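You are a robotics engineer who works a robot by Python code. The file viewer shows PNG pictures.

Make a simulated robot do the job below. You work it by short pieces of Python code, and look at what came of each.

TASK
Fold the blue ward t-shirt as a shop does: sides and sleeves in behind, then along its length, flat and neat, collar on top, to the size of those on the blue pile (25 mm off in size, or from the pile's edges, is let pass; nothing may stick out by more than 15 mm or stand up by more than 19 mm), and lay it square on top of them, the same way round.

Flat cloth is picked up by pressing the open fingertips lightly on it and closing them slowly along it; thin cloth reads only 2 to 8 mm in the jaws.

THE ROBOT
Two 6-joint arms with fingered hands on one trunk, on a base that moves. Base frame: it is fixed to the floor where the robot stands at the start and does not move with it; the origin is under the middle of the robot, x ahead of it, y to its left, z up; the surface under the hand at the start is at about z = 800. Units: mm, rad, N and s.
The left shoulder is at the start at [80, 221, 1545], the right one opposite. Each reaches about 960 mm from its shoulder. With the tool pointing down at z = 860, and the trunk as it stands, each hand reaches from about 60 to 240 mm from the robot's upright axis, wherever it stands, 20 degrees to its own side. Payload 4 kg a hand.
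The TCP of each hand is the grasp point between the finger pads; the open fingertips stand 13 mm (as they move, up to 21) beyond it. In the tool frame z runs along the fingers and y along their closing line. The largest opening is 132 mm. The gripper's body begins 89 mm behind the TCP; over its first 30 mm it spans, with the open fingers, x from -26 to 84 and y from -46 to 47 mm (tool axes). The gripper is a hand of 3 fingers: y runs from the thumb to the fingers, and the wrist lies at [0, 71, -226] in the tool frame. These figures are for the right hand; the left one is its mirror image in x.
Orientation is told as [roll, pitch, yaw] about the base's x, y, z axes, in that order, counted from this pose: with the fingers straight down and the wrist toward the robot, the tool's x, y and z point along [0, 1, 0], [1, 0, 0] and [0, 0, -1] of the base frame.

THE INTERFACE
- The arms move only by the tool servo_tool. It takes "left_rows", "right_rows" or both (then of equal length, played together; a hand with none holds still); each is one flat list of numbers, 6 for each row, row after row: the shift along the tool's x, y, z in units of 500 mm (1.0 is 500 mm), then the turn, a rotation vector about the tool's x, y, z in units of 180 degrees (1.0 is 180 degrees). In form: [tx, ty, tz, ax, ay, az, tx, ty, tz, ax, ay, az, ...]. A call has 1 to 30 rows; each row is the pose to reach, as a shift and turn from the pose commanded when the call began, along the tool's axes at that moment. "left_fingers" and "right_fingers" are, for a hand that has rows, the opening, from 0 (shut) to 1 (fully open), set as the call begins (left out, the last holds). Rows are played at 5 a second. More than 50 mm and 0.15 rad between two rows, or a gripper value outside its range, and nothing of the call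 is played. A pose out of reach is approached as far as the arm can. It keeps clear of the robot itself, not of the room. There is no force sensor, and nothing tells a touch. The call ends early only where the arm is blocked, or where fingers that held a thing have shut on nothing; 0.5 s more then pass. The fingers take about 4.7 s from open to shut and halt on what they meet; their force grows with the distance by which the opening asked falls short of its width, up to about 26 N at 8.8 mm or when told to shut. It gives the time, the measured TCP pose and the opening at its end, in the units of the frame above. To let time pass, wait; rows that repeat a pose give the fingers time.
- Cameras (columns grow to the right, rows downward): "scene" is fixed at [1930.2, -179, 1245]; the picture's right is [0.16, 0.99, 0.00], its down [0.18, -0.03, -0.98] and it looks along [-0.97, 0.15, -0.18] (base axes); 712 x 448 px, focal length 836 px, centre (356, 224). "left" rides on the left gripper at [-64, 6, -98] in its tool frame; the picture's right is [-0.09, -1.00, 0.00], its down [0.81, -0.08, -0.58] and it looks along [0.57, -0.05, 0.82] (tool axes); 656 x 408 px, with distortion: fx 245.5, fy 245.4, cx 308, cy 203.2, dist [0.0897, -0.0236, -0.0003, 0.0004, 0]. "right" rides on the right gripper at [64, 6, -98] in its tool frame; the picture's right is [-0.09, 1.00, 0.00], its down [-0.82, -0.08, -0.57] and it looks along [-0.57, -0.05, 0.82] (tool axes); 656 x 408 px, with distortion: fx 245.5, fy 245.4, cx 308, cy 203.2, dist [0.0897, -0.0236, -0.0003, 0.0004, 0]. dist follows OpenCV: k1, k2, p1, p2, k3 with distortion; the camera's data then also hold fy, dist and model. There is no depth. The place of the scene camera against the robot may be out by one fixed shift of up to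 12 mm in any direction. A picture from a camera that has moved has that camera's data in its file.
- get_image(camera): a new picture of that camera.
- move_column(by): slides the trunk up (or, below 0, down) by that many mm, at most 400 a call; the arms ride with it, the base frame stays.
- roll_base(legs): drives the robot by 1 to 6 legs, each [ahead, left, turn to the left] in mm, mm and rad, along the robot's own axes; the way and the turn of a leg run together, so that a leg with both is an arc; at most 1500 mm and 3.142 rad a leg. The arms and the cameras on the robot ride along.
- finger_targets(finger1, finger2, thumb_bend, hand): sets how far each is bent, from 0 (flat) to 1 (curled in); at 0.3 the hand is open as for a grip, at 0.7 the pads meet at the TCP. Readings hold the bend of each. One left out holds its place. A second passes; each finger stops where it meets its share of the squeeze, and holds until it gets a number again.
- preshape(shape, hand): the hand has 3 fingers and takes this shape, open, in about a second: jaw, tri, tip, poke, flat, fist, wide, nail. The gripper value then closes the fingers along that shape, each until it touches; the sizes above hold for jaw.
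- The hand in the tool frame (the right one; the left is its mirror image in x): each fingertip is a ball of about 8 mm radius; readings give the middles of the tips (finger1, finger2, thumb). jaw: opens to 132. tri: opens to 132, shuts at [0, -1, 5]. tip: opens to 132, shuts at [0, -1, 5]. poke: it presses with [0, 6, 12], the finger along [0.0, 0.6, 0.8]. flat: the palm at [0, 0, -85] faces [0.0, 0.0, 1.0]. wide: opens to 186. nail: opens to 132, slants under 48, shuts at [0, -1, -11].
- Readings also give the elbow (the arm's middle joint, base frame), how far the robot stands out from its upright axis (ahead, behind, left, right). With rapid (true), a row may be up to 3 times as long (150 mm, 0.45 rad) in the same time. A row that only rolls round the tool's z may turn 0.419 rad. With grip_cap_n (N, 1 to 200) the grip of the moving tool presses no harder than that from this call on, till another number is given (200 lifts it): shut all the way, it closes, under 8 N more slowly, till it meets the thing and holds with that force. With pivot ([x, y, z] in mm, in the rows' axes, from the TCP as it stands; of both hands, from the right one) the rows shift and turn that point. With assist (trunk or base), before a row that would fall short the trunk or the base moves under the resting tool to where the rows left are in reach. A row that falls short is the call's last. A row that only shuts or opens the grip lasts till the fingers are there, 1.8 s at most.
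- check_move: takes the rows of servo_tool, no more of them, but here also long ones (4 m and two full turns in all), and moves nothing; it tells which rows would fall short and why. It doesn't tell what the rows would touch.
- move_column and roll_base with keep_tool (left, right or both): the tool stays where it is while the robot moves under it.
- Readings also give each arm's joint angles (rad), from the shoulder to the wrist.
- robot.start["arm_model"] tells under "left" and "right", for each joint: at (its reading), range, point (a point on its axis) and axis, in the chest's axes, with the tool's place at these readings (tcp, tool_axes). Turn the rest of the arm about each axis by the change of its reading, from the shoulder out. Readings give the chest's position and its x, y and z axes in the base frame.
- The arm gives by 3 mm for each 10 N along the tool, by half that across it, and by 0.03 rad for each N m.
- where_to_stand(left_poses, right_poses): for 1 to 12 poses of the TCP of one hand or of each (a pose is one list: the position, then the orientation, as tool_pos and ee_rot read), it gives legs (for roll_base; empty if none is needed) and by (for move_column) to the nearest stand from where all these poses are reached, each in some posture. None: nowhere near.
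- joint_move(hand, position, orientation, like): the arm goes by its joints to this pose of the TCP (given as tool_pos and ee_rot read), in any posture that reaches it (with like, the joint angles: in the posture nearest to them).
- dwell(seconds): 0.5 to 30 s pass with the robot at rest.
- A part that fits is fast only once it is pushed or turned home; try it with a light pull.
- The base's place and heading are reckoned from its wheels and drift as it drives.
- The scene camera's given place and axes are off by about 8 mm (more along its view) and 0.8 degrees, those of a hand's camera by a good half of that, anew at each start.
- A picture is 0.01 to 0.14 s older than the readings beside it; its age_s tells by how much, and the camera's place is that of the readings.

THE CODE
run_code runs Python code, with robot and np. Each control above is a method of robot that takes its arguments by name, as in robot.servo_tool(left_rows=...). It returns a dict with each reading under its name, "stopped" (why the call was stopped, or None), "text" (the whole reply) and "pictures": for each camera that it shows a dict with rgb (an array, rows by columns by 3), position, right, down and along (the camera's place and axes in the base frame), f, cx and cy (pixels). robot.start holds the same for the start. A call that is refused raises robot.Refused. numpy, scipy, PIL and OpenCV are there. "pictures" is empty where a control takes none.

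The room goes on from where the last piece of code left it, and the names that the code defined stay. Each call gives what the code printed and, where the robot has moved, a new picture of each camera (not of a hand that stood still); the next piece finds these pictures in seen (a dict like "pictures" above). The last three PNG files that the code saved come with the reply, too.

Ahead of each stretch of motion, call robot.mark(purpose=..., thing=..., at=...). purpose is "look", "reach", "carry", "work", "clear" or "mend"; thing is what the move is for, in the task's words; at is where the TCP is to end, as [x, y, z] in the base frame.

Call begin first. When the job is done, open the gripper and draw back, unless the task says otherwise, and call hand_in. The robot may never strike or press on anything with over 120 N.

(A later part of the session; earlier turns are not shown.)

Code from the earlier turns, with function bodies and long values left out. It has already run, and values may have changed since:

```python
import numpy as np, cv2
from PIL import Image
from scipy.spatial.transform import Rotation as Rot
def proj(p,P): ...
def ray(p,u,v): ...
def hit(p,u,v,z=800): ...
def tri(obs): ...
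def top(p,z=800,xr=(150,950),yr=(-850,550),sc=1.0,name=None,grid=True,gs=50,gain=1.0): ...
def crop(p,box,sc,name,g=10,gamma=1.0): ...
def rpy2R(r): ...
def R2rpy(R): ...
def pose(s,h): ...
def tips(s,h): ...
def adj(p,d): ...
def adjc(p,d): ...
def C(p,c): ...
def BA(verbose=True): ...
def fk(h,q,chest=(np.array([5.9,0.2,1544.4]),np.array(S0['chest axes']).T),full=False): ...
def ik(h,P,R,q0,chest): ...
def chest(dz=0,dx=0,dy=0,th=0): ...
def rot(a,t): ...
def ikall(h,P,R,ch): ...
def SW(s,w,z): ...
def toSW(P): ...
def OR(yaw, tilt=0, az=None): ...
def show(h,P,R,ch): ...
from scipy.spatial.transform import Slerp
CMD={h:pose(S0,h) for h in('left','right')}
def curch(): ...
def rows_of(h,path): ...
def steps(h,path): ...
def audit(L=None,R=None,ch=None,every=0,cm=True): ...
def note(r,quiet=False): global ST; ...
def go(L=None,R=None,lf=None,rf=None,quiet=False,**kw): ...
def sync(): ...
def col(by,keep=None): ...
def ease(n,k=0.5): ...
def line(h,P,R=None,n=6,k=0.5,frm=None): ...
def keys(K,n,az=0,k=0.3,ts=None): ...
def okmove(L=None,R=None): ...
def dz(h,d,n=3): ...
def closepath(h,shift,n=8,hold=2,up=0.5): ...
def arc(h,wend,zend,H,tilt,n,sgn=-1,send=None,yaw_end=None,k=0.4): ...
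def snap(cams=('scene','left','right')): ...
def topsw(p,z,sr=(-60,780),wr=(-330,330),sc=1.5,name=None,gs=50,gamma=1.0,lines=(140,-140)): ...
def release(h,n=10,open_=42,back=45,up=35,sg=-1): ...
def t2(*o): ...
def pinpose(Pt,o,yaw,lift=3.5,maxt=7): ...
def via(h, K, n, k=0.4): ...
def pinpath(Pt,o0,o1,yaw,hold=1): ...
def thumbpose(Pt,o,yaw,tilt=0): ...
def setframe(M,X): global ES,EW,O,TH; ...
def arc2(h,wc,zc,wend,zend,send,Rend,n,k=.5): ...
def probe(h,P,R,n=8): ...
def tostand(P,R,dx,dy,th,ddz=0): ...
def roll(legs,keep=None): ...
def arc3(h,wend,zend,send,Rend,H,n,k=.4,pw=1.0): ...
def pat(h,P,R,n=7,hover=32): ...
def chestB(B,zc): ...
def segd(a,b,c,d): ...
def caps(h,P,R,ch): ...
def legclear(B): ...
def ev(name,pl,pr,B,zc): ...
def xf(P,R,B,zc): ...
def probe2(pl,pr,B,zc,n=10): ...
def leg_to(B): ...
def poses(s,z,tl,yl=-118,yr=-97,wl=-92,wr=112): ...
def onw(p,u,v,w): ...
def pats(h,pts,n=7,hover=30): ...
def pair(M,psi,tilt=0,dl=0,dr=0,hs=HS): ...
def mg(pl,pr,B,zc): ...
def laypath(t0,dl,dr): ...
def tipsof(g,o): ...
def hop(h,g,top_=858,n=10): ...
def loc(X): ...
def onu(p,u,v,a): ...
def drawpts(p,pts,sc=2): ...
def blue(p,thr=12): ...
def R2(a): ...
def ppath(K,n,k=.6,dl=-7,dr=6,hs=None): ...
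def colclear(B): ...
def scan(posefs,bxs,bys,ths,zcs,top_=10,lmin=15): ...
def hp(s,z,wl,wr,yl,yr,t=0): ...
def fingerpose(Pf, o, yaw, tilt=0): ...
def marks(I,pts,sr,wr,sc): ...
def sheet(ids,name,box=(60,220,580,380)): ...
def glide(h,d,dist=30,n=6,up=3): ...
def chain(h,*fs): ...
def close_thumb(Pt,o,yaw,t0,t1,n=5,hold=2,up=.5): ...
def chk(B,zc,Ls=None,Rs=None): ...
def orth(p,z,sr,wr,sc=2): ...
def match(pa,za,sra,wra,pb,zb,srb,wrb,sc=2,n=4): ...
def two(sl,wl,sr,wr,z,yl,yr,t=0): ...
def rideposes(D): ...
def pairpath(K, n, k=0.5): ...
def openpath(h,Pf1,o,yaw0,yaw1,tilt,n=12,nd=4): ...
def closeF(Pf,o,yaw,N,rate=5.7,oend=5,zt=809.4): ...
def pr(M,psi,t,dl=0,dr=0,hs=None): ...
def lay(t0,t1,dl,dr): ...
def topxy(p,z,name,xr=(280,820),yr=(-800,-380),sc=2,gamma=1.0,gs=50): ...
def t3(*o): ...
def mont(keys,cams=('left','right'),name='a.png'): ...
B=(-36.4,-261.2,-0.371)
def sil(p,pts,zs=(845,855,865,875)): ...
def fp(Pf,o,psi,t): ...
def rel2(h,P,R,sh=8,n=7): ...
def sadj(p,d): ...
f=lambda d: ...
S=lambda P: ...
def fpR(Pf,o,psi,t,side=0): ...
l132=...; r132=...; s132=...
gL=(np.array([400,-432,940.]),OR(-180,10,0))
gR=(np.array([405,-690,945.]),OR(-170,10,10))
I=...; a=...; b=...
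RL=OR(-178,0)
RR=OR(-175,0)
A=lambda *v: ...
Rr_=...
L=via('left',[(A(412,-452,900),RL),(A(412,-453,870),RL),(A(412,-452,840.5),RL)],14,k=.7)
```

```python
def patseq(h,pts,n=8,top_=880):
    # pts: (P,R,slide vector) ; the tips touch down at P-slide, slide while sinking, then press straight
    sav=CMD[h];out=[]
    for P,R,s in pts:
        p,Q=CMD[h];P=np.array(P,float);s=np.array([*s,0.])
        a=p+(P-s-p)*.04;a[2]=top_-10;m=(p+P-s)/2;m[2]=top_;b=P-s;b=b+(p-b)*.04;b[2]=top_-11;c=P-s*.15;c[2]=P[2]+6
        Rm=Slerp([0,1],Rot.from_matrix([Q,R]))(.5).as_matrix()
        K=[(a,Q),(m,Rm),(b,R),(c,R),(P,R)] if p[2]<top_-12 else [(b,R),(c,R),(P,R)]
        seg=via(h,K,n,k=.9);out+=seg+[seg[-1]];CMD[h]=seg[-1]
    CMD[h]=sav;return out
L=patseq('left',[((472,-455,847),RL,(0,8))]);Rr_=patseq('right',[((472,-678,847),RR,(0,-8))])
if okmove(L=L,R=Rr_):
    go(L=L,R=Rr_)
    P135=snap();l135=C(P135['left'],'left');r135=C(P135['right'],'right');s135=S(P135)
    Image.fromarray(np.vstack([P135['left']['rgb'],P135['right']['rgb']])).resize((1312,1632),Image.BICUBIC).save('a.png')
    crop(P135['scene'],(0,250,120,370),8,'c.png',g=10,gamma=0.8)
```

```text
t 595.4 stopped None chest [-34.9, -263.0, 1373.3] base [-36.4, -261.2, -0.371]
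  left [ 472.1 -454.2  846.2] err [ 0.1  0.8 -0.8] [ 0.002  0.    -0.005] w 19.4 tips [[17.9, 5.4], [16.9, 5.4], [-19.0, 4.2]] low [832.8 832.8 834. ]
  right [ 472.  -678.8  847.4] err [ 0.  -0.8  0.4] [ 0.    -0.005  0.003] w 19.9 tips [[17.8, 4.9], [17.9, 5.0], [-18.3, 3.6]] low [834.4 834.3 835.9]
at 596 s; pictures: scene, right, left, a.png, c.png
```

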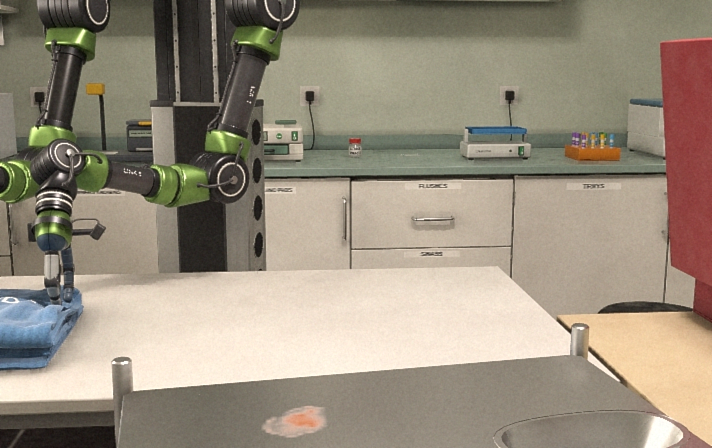

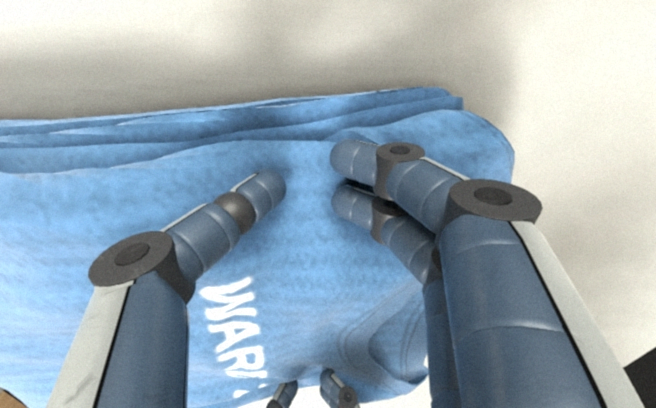

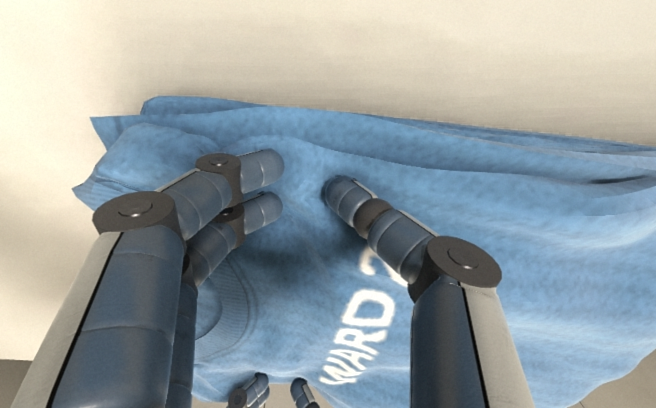

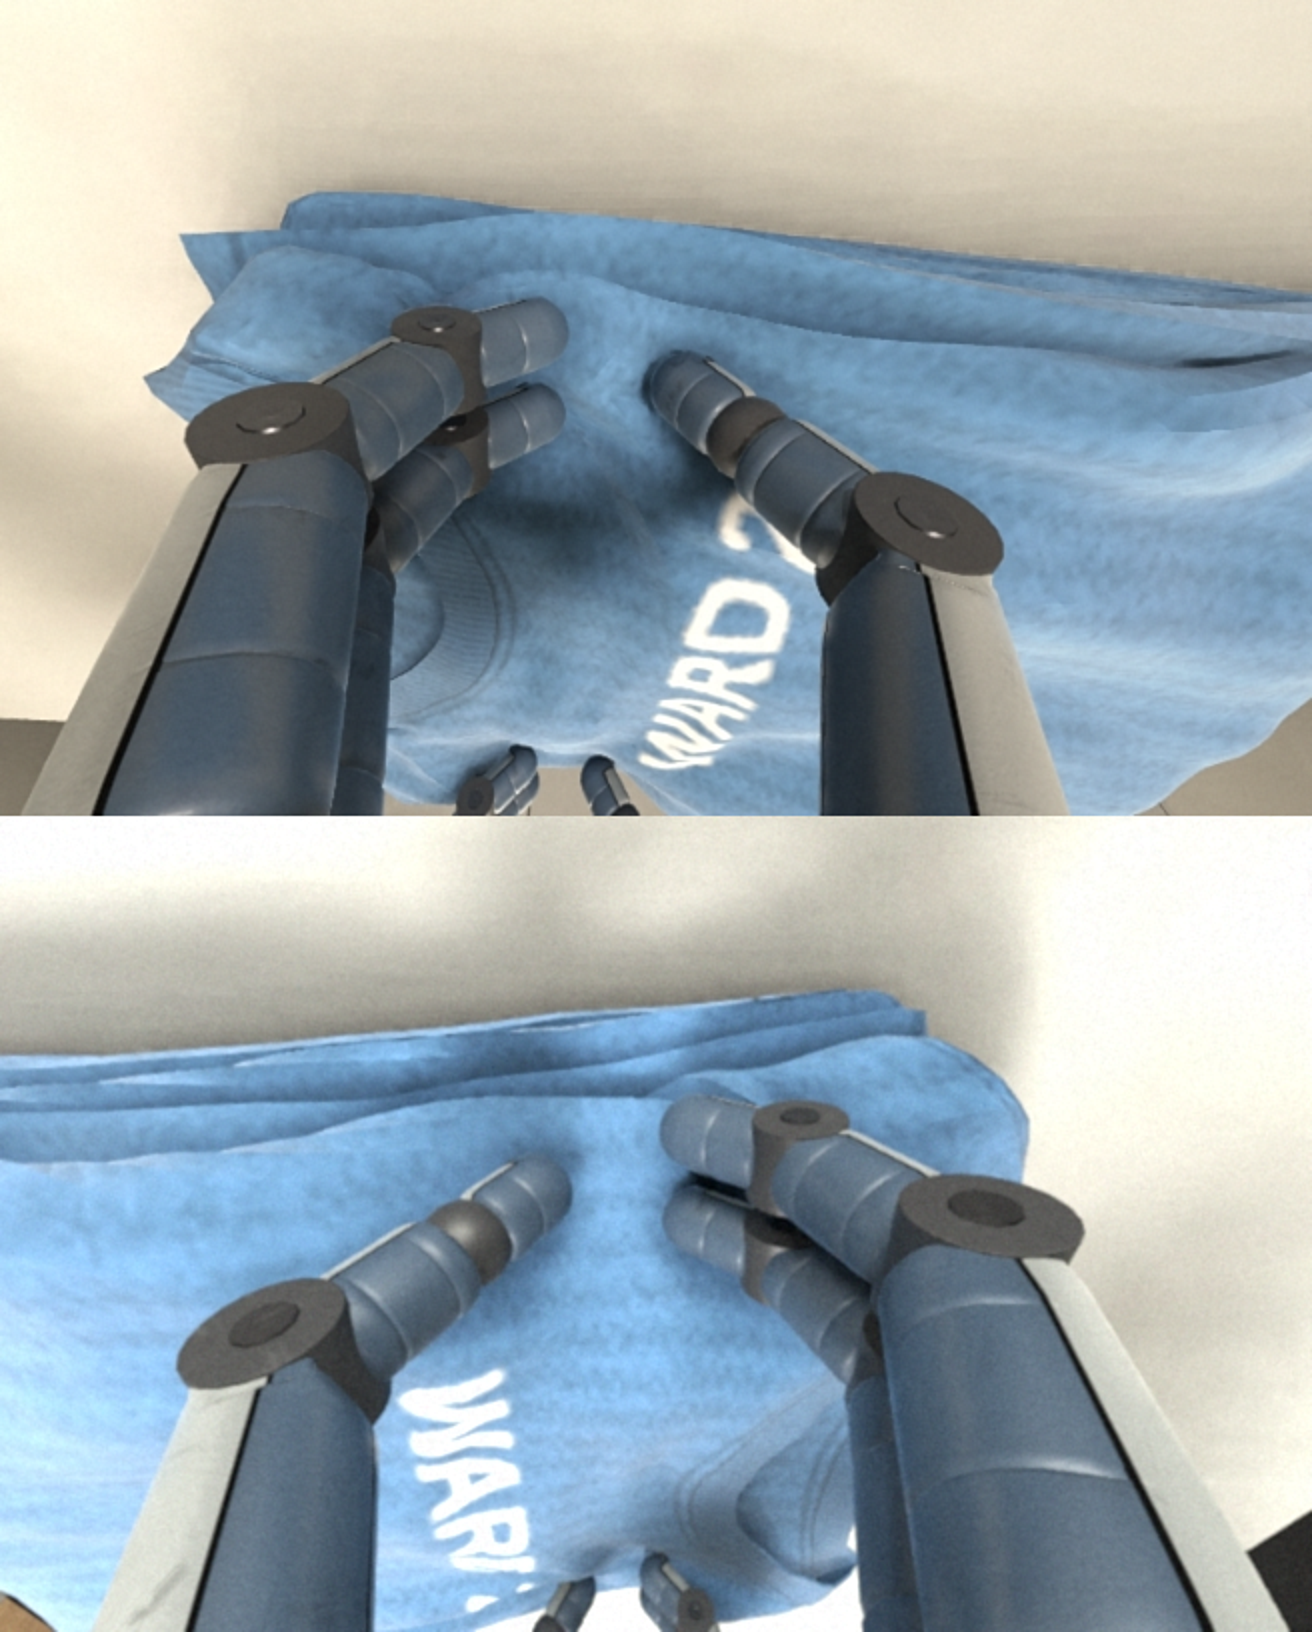

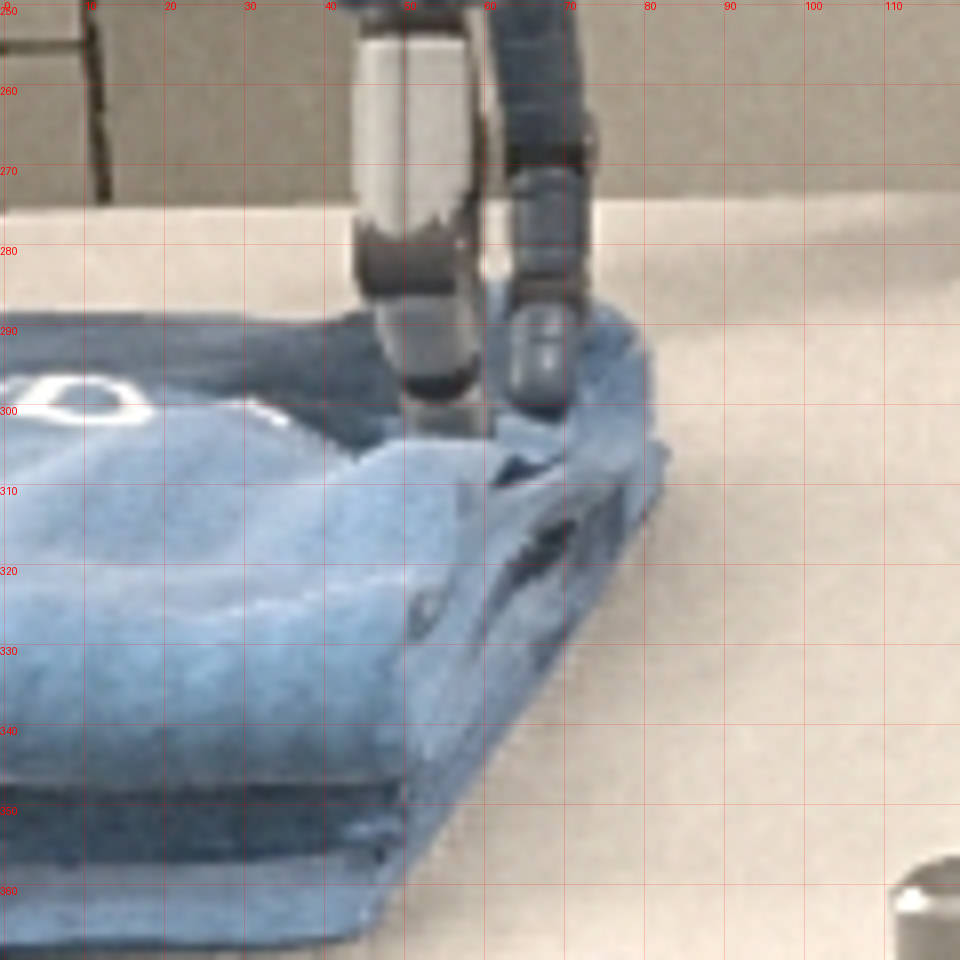

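```python
for P,h in [((598,-680,846),'right'),((655,-680,846),'right'),((695,-675,846),'right'),((695,-620,846),'right'),((655,-440,844),'left'),((690,-440,844),'left'),((692,-500,844),'left'),((695,-550,844),'left')]:
    print(h,P,[(psi,t,None if (a:=caps(h,np.array(P,float),OR(psi,t,psi+180),chestB(B,1373))) is None else round(float(a[1]),2)) for psi in (-175,-185) for t in (0,8,16,28)])
L=patseq('left',[((535,-448,844),RL,(0,8)),((598,-442,843),RL,(0,7))]);Rr_=patseq('right',[((535,-680,846),RR,(0,-9)),((598,-681,845),OR(-175,4,5),(0,-8))])
if okmove(L=L,R=Rr_):
    go(L=L,R=Rr_)
    P136=snap();l136=C(P136['left'],'left');r136=C(P136['right'],'right');s136=S(P136)
    crop(P136['scene'],(0,250,120,370),8,'c.png',g=10,gamma=0.8)
```

```text
right (598, -680, 846) [(-175, 0, 0.36), (-175, 8, 0.42), (-175, 16, 0.51), (-175, 28, 0.75), (-185, 0, 0.13), (-185, 8, 0.16), (-185, 16, 0.22), (-185, 28, 0.4)]
right (655, -680, 846) [(-175, 0, 0.37), (-175, 8, 0.47), (-175, 16, 0.57), (-175, 28, 0.84), (-185, 0, 0.15), (-185, 8, 0.17), (-185, 16, 0.23), (-185, 28, 0.43)]
right (695, -675, 846) [(-175, 0, None), (-175, 8, None), (-175, 16, 0.46), (-175, 28, 0.68), (-185, 0, None), (-185, 8, None), (-185, 16, 0.28), (-185, 28, 0.52)]
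right (695, -620, 846) [(-175, 0, None), (-175, 8, 0.35), (-175, 16, 0.47), (-175, 28, 0.76), (-185, 0, None), (-185, 8, 0.04), (-185, 16, 0.06), (-185, 28, 0.2)]
left (655, -440, 844) [(-175, 0, 0.7), (-175, 8, 0.78), (-175, 16, 0.88), (-175, 28, 1.06), (-185, 0, 0.5), (-185, 8, 0.57), (-185, 16, 0.68), (-185, 28, 0.91)]
left (690, -440, 844) [(-175, 0, 0.71), (-175, 8, 0.79), (-175, 16, 0.9), (-175, 28, 1.04), (-185, 0, 0.5), (-185, 8, 0.57), (-185, 16, 0.67), (-185, 28, 0.92)]
left (692, -500, 844) [(-175, 0, 0.26), (-175, 8, 0.58), (-175, 16, 0.7), (-175, 28, 0.75), (-185, 0, 0.47), (-185, 8, 0.71), (-185, 16, 0.83), (-185, 28, 0.91)]
left (695, -550, 844) [(-175, 0, None), (-175, 8, None), (-175, 16, None), (-175, 28, None), (-185, 0, None), (-185, 8, None), (-185, 16, 0.42), (-185, 28, 0.59)]
t 600.5 stopped None chest [-34.2, -263.1, 1373.3] base [-36.4, -261.2, -0.371]
  left [ 597.9 -442.6  843. ] err [-0.1 -0.6 -0. ] [ 0.     0.    -0.007] w 19.4 tips [[17.9, 5.4], [16.9, 5.4], [-19.0, 4.2]] low [829.6 829.6 830.8]
  right [ 598.1 -681.   845.6] err [0.1 0.  0.6] [-0.002 -0.001  0.003] w 20.5 tips [[16.7, 4.6], [17.6, 3.8], [-18.9, 4.0]] low [831.9 832.5 835. ]
at 601 s; pictures: scene, right, left, c.png
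```

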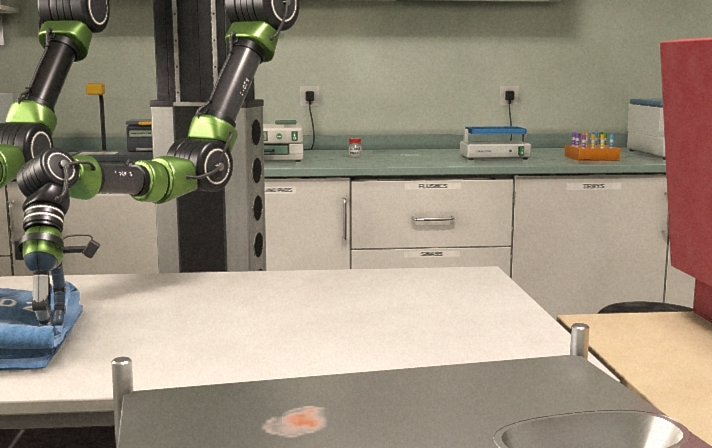

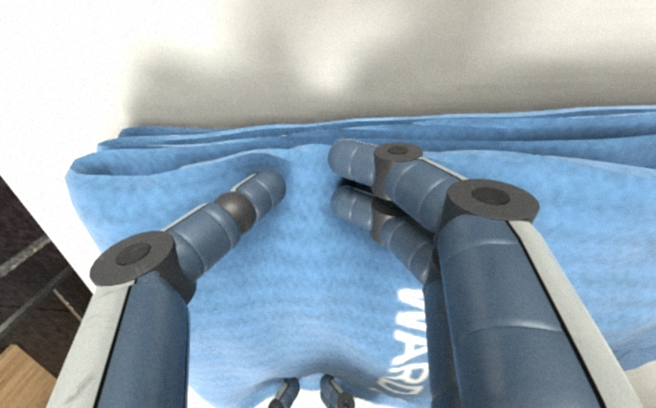

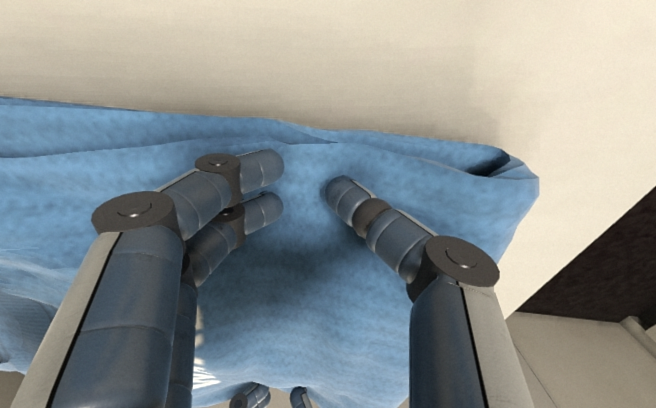

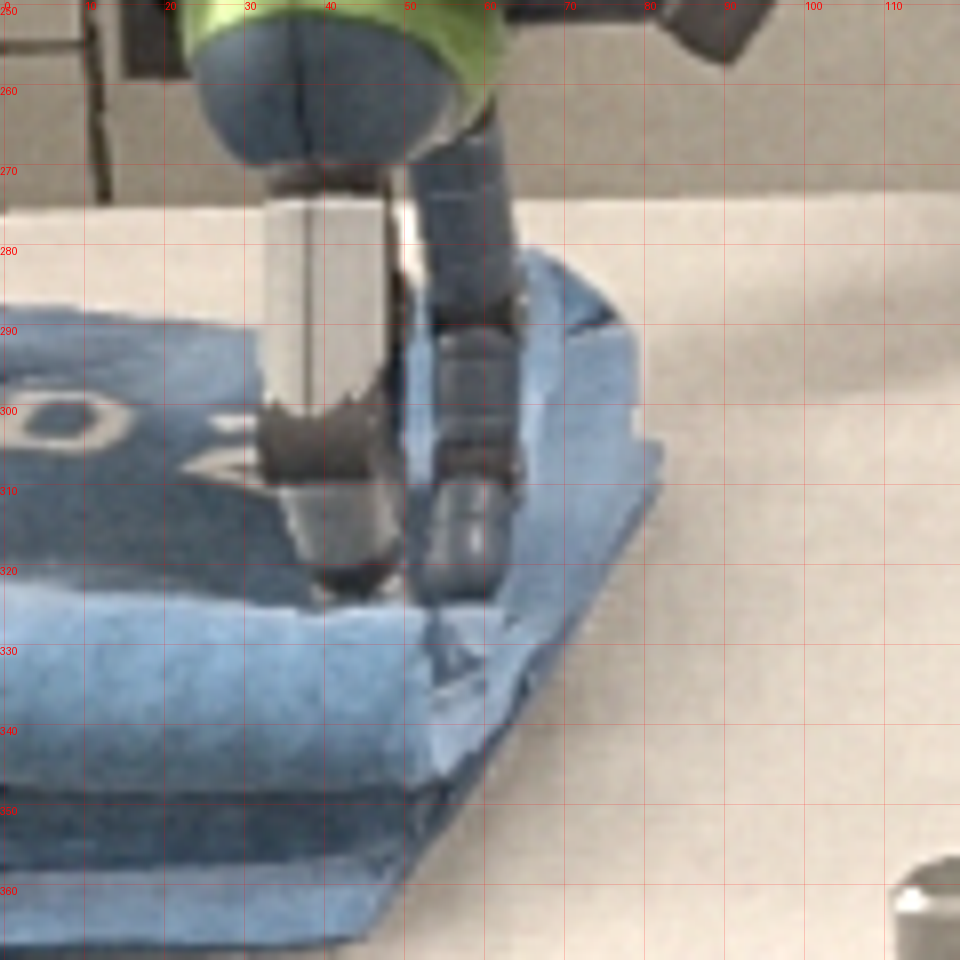

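```python
P137=snap()
crop(P137['scene'],(0,240,140,380),7,'s137.png',g=0)
Image.fromarray(P137['left']['rgb']).resize((1312,816),Image.BICUBIC).save('l137.png')
Image.fromarray(P137['right']['rgb']).resize((1312,816),Image.BICUBIC).save('r137.png')
```

```text
at 601 s; pictures: s137.png, l137.png, r137.png
```

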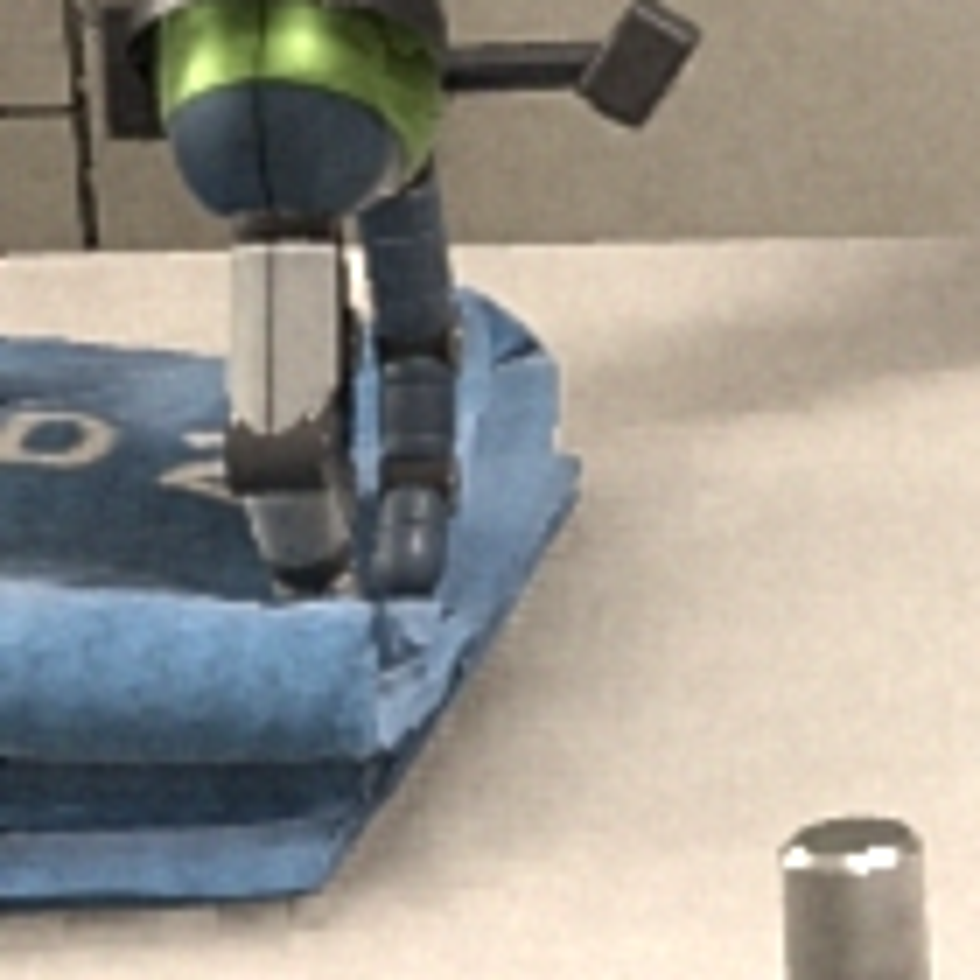

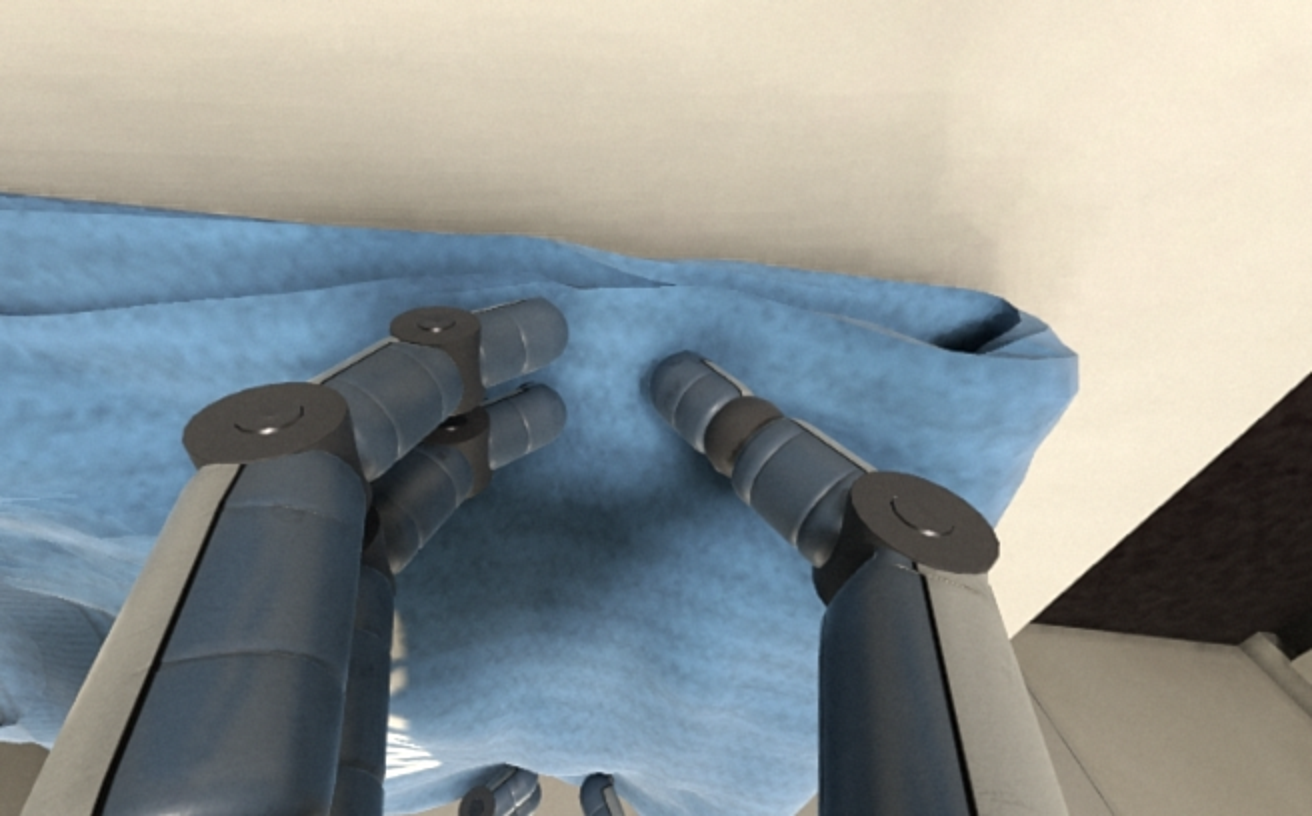

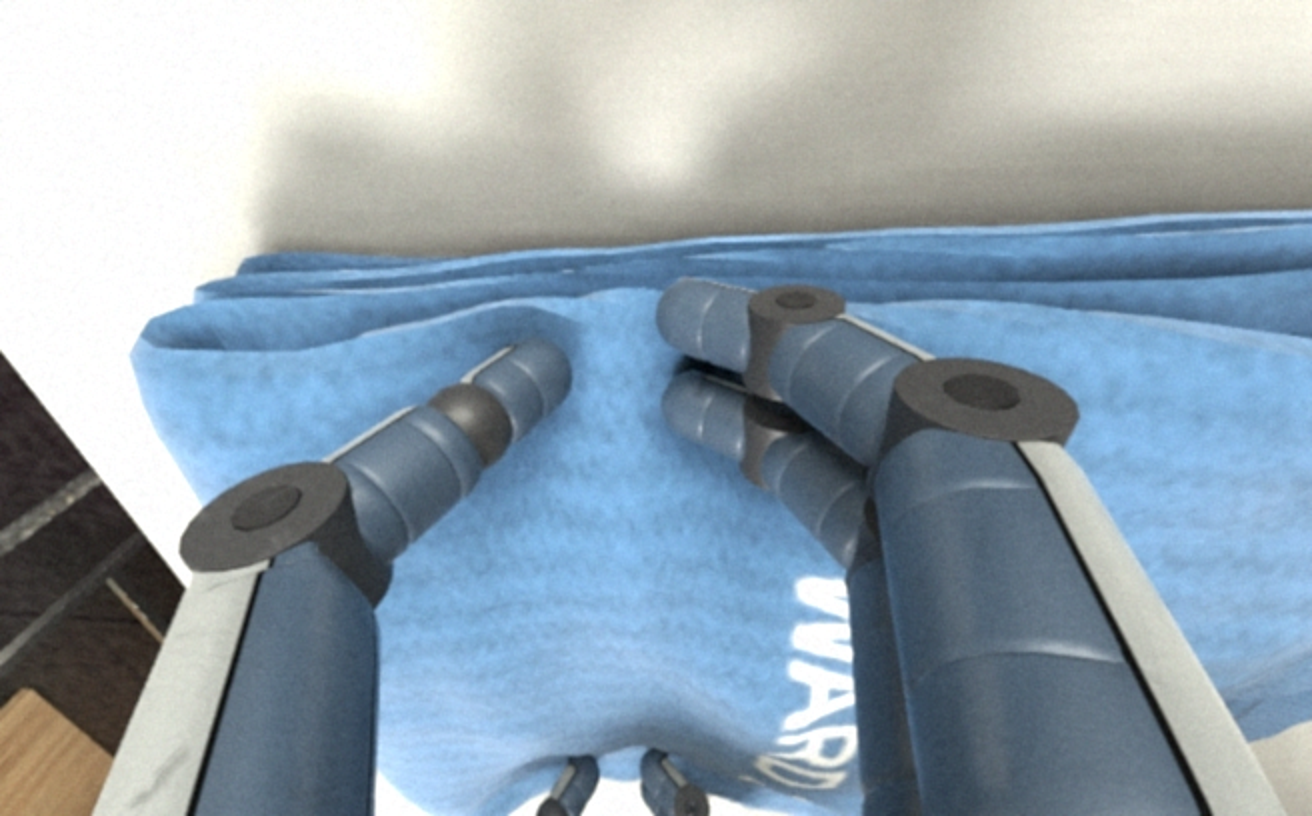

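```python
pl=(A(668,-443,842),RL)
pr=fp((690,-678,840),20,-175,17)
print(pr[0], mg(pl,pr,B,1373))
L=patseq('left',[(pl[0],pl[1],(0,0))],n=8,top_=885)
Rr=patseq('right',[(pr[0],pr[1],(0,0))],n=8,top_=890)
for a,b in zip(L,Rr): print(a[0].round(0),b[0].round(0))
print(okmove(L,Rr))
```

```text
[ 705.633 -676.632  850.235] (np.float64(0.6546776876915672), np.float64(0.3105773413827782), np.float64(109.39485350976253))
[ 598. -442.  852.] [ 598. -681.  856.]
[ 599. -442.  868.] [ 601. -681.  876.]
[ 607. -442.  880.] [ 614. -680.  886.]
[ 633. -443.  885.] [ 649. -679.  890.]
[ 659. -443.  879.] [ 682. -678.  887.]
[ 667. -443.  866.] [ 702. -677.  878.]
[ 668. -443.  849.] [ 706. -677.  859.]
[ 668. -443.  842.] [ 706. -677.  850.]
[ 668. -443.  842.] [ 706. -677.  850.]
True
at 601 s; pictures: scene
```

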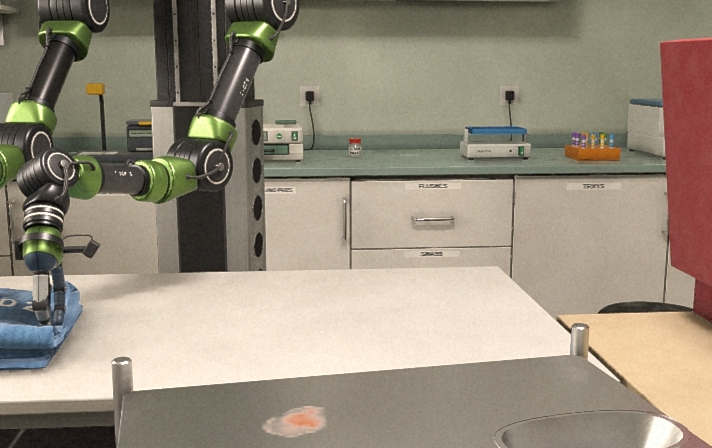

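```python
robot.mark(purpose='work',thing='blue ward t-shirt: crease the fold flat',at=[668,-443,842])
r=go(L,Rr)
P138=snap()
crop(P138['scene'],(0,240,140,380),7,'s138.png',g=0)
Image.fromarray(P138['left']['rgb']).resize((1312,816),Image.BICUBIC).save('l138.png')
Image.fromarray(P138['right']['rgb']).resize((1312,816),Image.BICUBIC).save('r138.png')
```

```text
t 603.0 stopped None chest [-33.2, -263.3, 1371.9] base [-36.4, -261.2, -0.371]
  left [ 668.7 -442.9  842.5] err [0.7 0.1 0.5] [ 0.002  0.    -0.007] w 19.9 tips [[17.9, 5.4], [16.9, 5.4], [-19.0, 4.2]] low [829.1 829.1 830.3]
  right [ 707.4 -677.2  849.6] err [ 1.8 -0.6 -0.6] [-0.002 -0.     0.007] w 20.2 tips [[18.0, 5.1], [17.0, 5.3], [-18.9, 4.0]] low [831.5 831.5 843.3]
at 604 s; pictures: scene, right, left, s138.png, l138.png, r138.png
```

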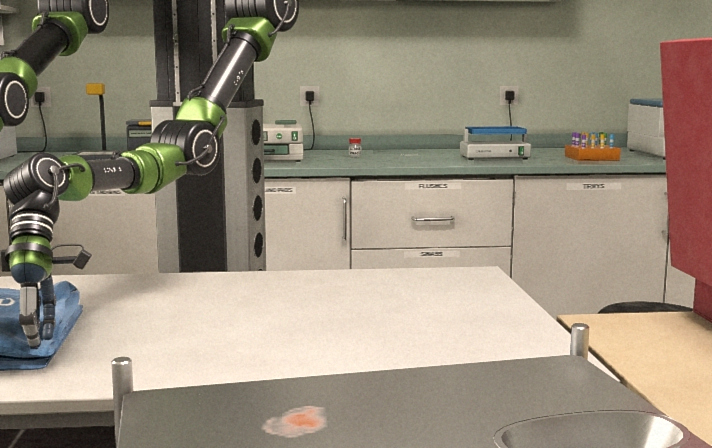

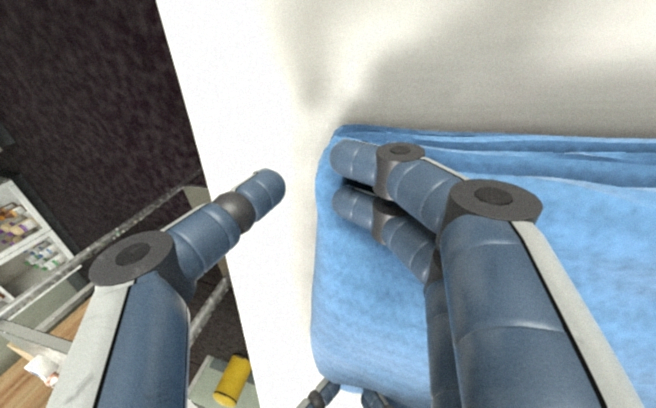

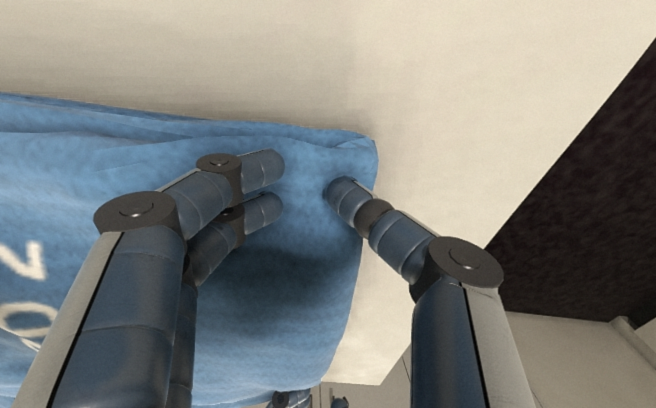

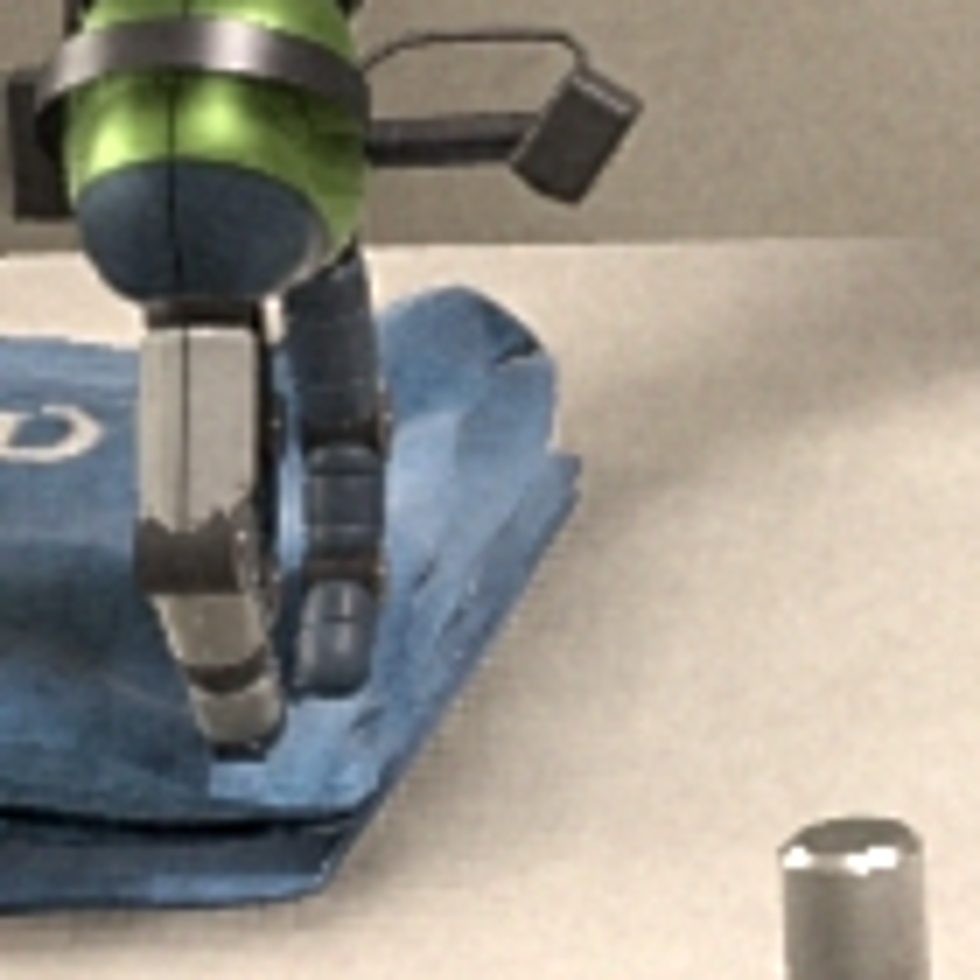

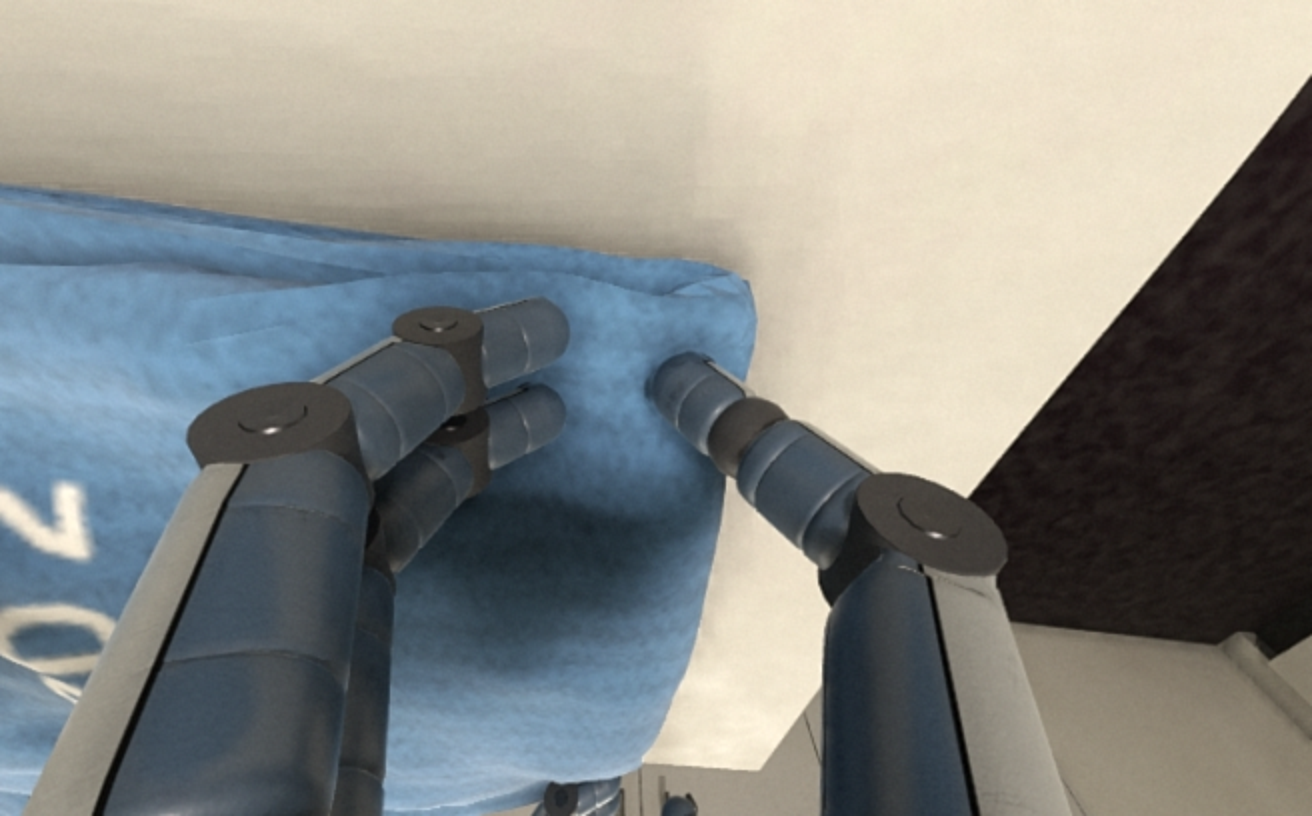

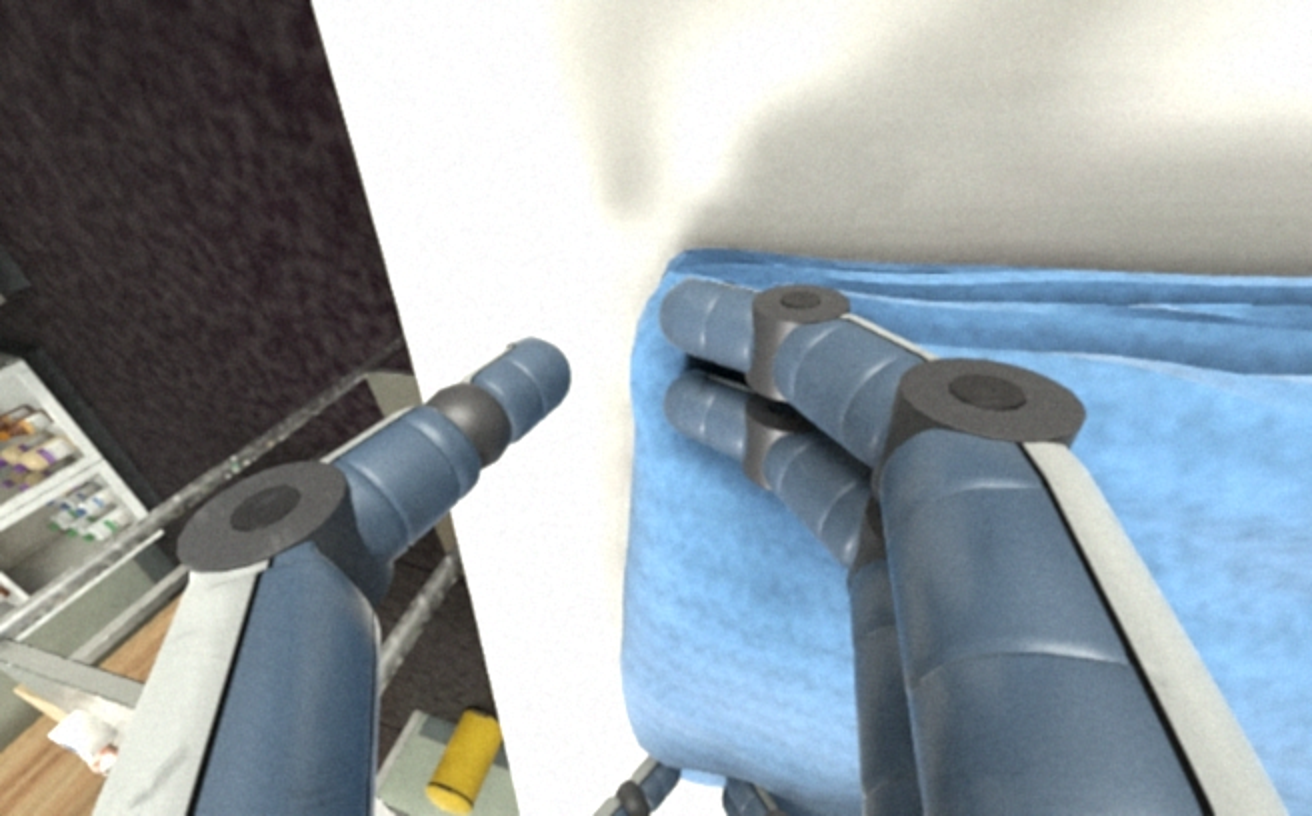

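```python
RL2=OR(-183,0)
pl=(A(674,-492,841.5),RL2)
print(mg(pl,CMD['right'],B,1373))
L=patseq('left',[(pl[0],pl[1],(0,0))],n=8,top_=885)
if okmove(L,None):
    r=go(L,None)
P139=snap()
crop(P139['scene'],(0,240,140,380),7,'s139.png',g=0)
Image.fromarray(P139['left']['rgb']).resize((1312,816),Image.BICUBIC).save('l139.png')
```

```text
(np.float64(0.6765331038338331), np.float64(0.3105773413827782), np.float64(67.85850295740826))
t 606.2 stopped None chest [-33.1, -263.5, 1371.9] base [-36.4, -261.2, -0.371]
  left [ 675.  -493.5  842. ] err [ 1.  -1.5  0.5] [-0.005  0.003 -0.003] w 19.2 tips [[15.9, 4.8], [16.9, 5.4], [-19.0, 4.2]] low [829.2 828.7 829.7]
  right [ 708.1 -677.3  849.2] err [ 2.5 -0.7 -1. ] [-0.002 -0.002  0.007] w 21.3 tips [[18.0, 5.1], [18.9, 3.6], [-18.9, 4.0]] low [831.  832.2 842.9]
at 607 s; pictures: scene, left, s139.png, l139.png
```

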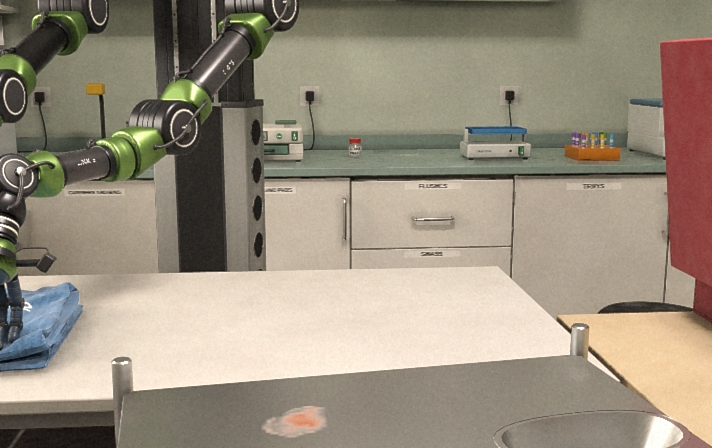

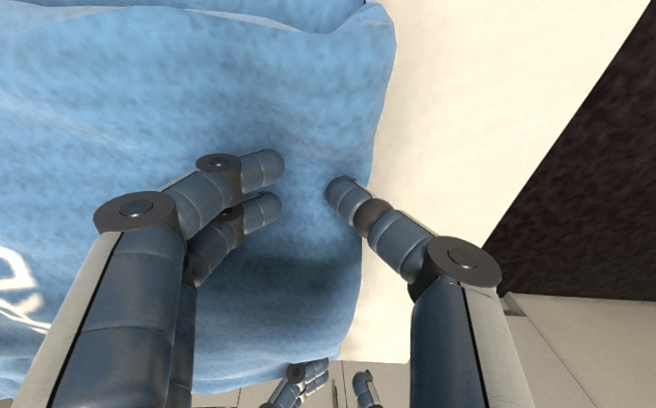

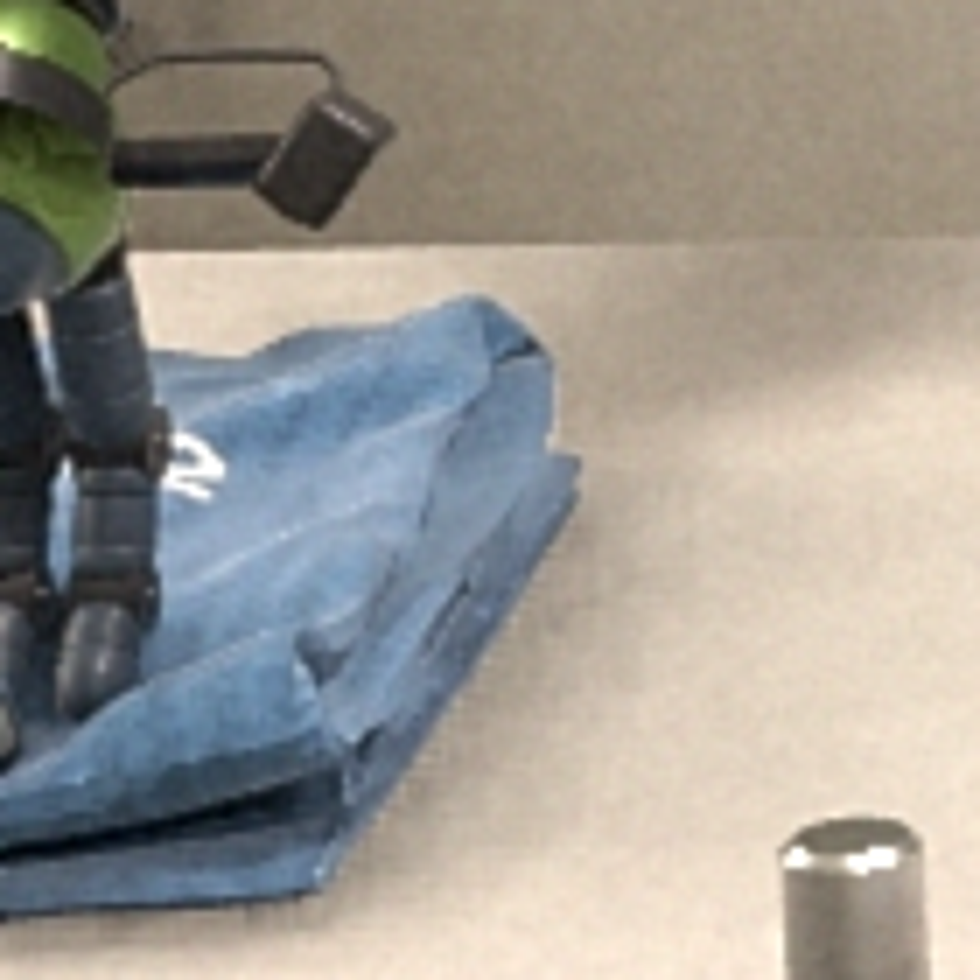

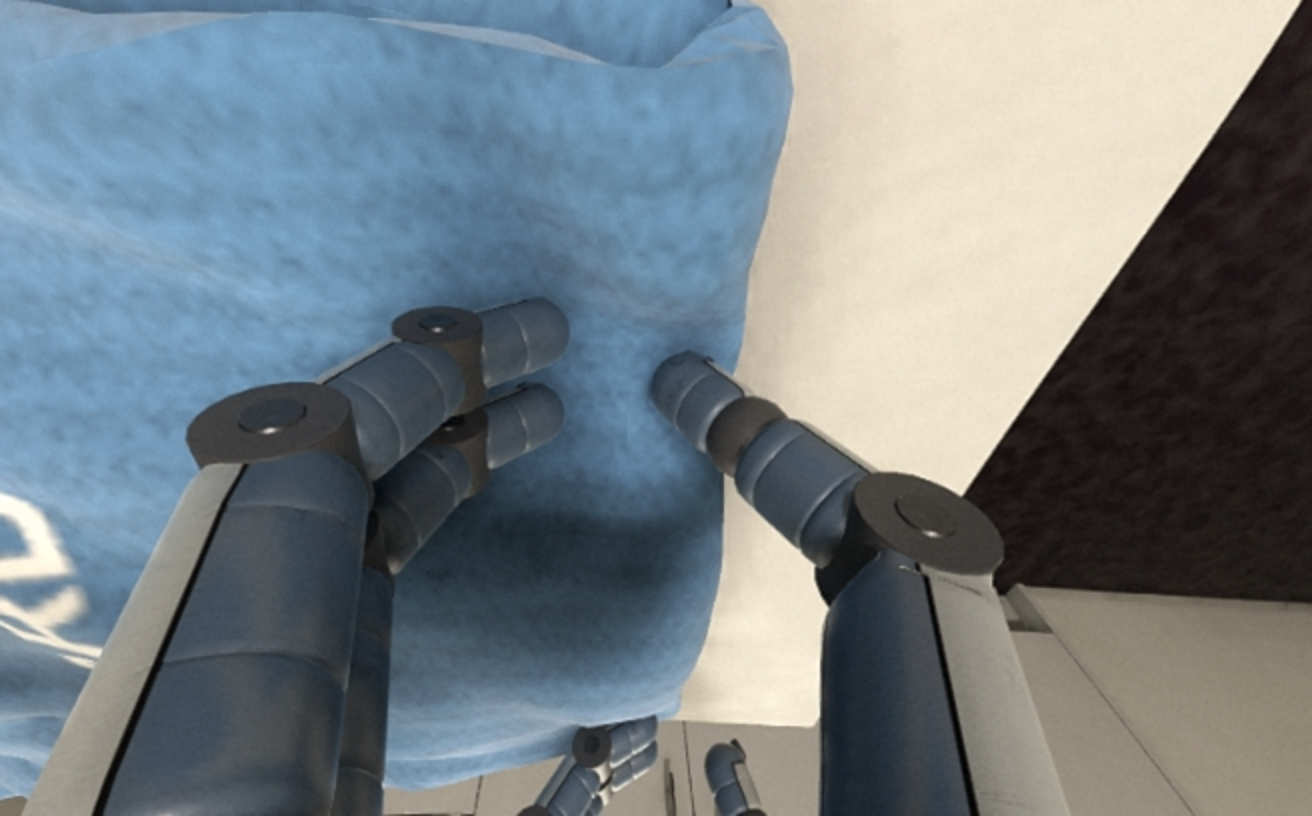

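```python
pts=[fp((691,-632,838.5),20,-175,15),fp((689,-586,838),20,-175,12),fp((688,-540,838),20,-175,10)]
Rr=patseq('right',[(p,R_,(0,0)) for p,R_ in pts],n=8,top_=892)
L=via('left',[(A(672,-488,880),RL2),(A(620,-440,915),RL),(A(520,-400,925),RL)],14,k=.6)
L=L+[L[-1]]*(len(Rr)-len(L))
print(min(mg(a,b,B,1373)[2] for a,b in zip(L,Rr)))
print(okmove(L,Rr))
```

```text
33.49456495014178
True
at 607 s; pictures: scene
```

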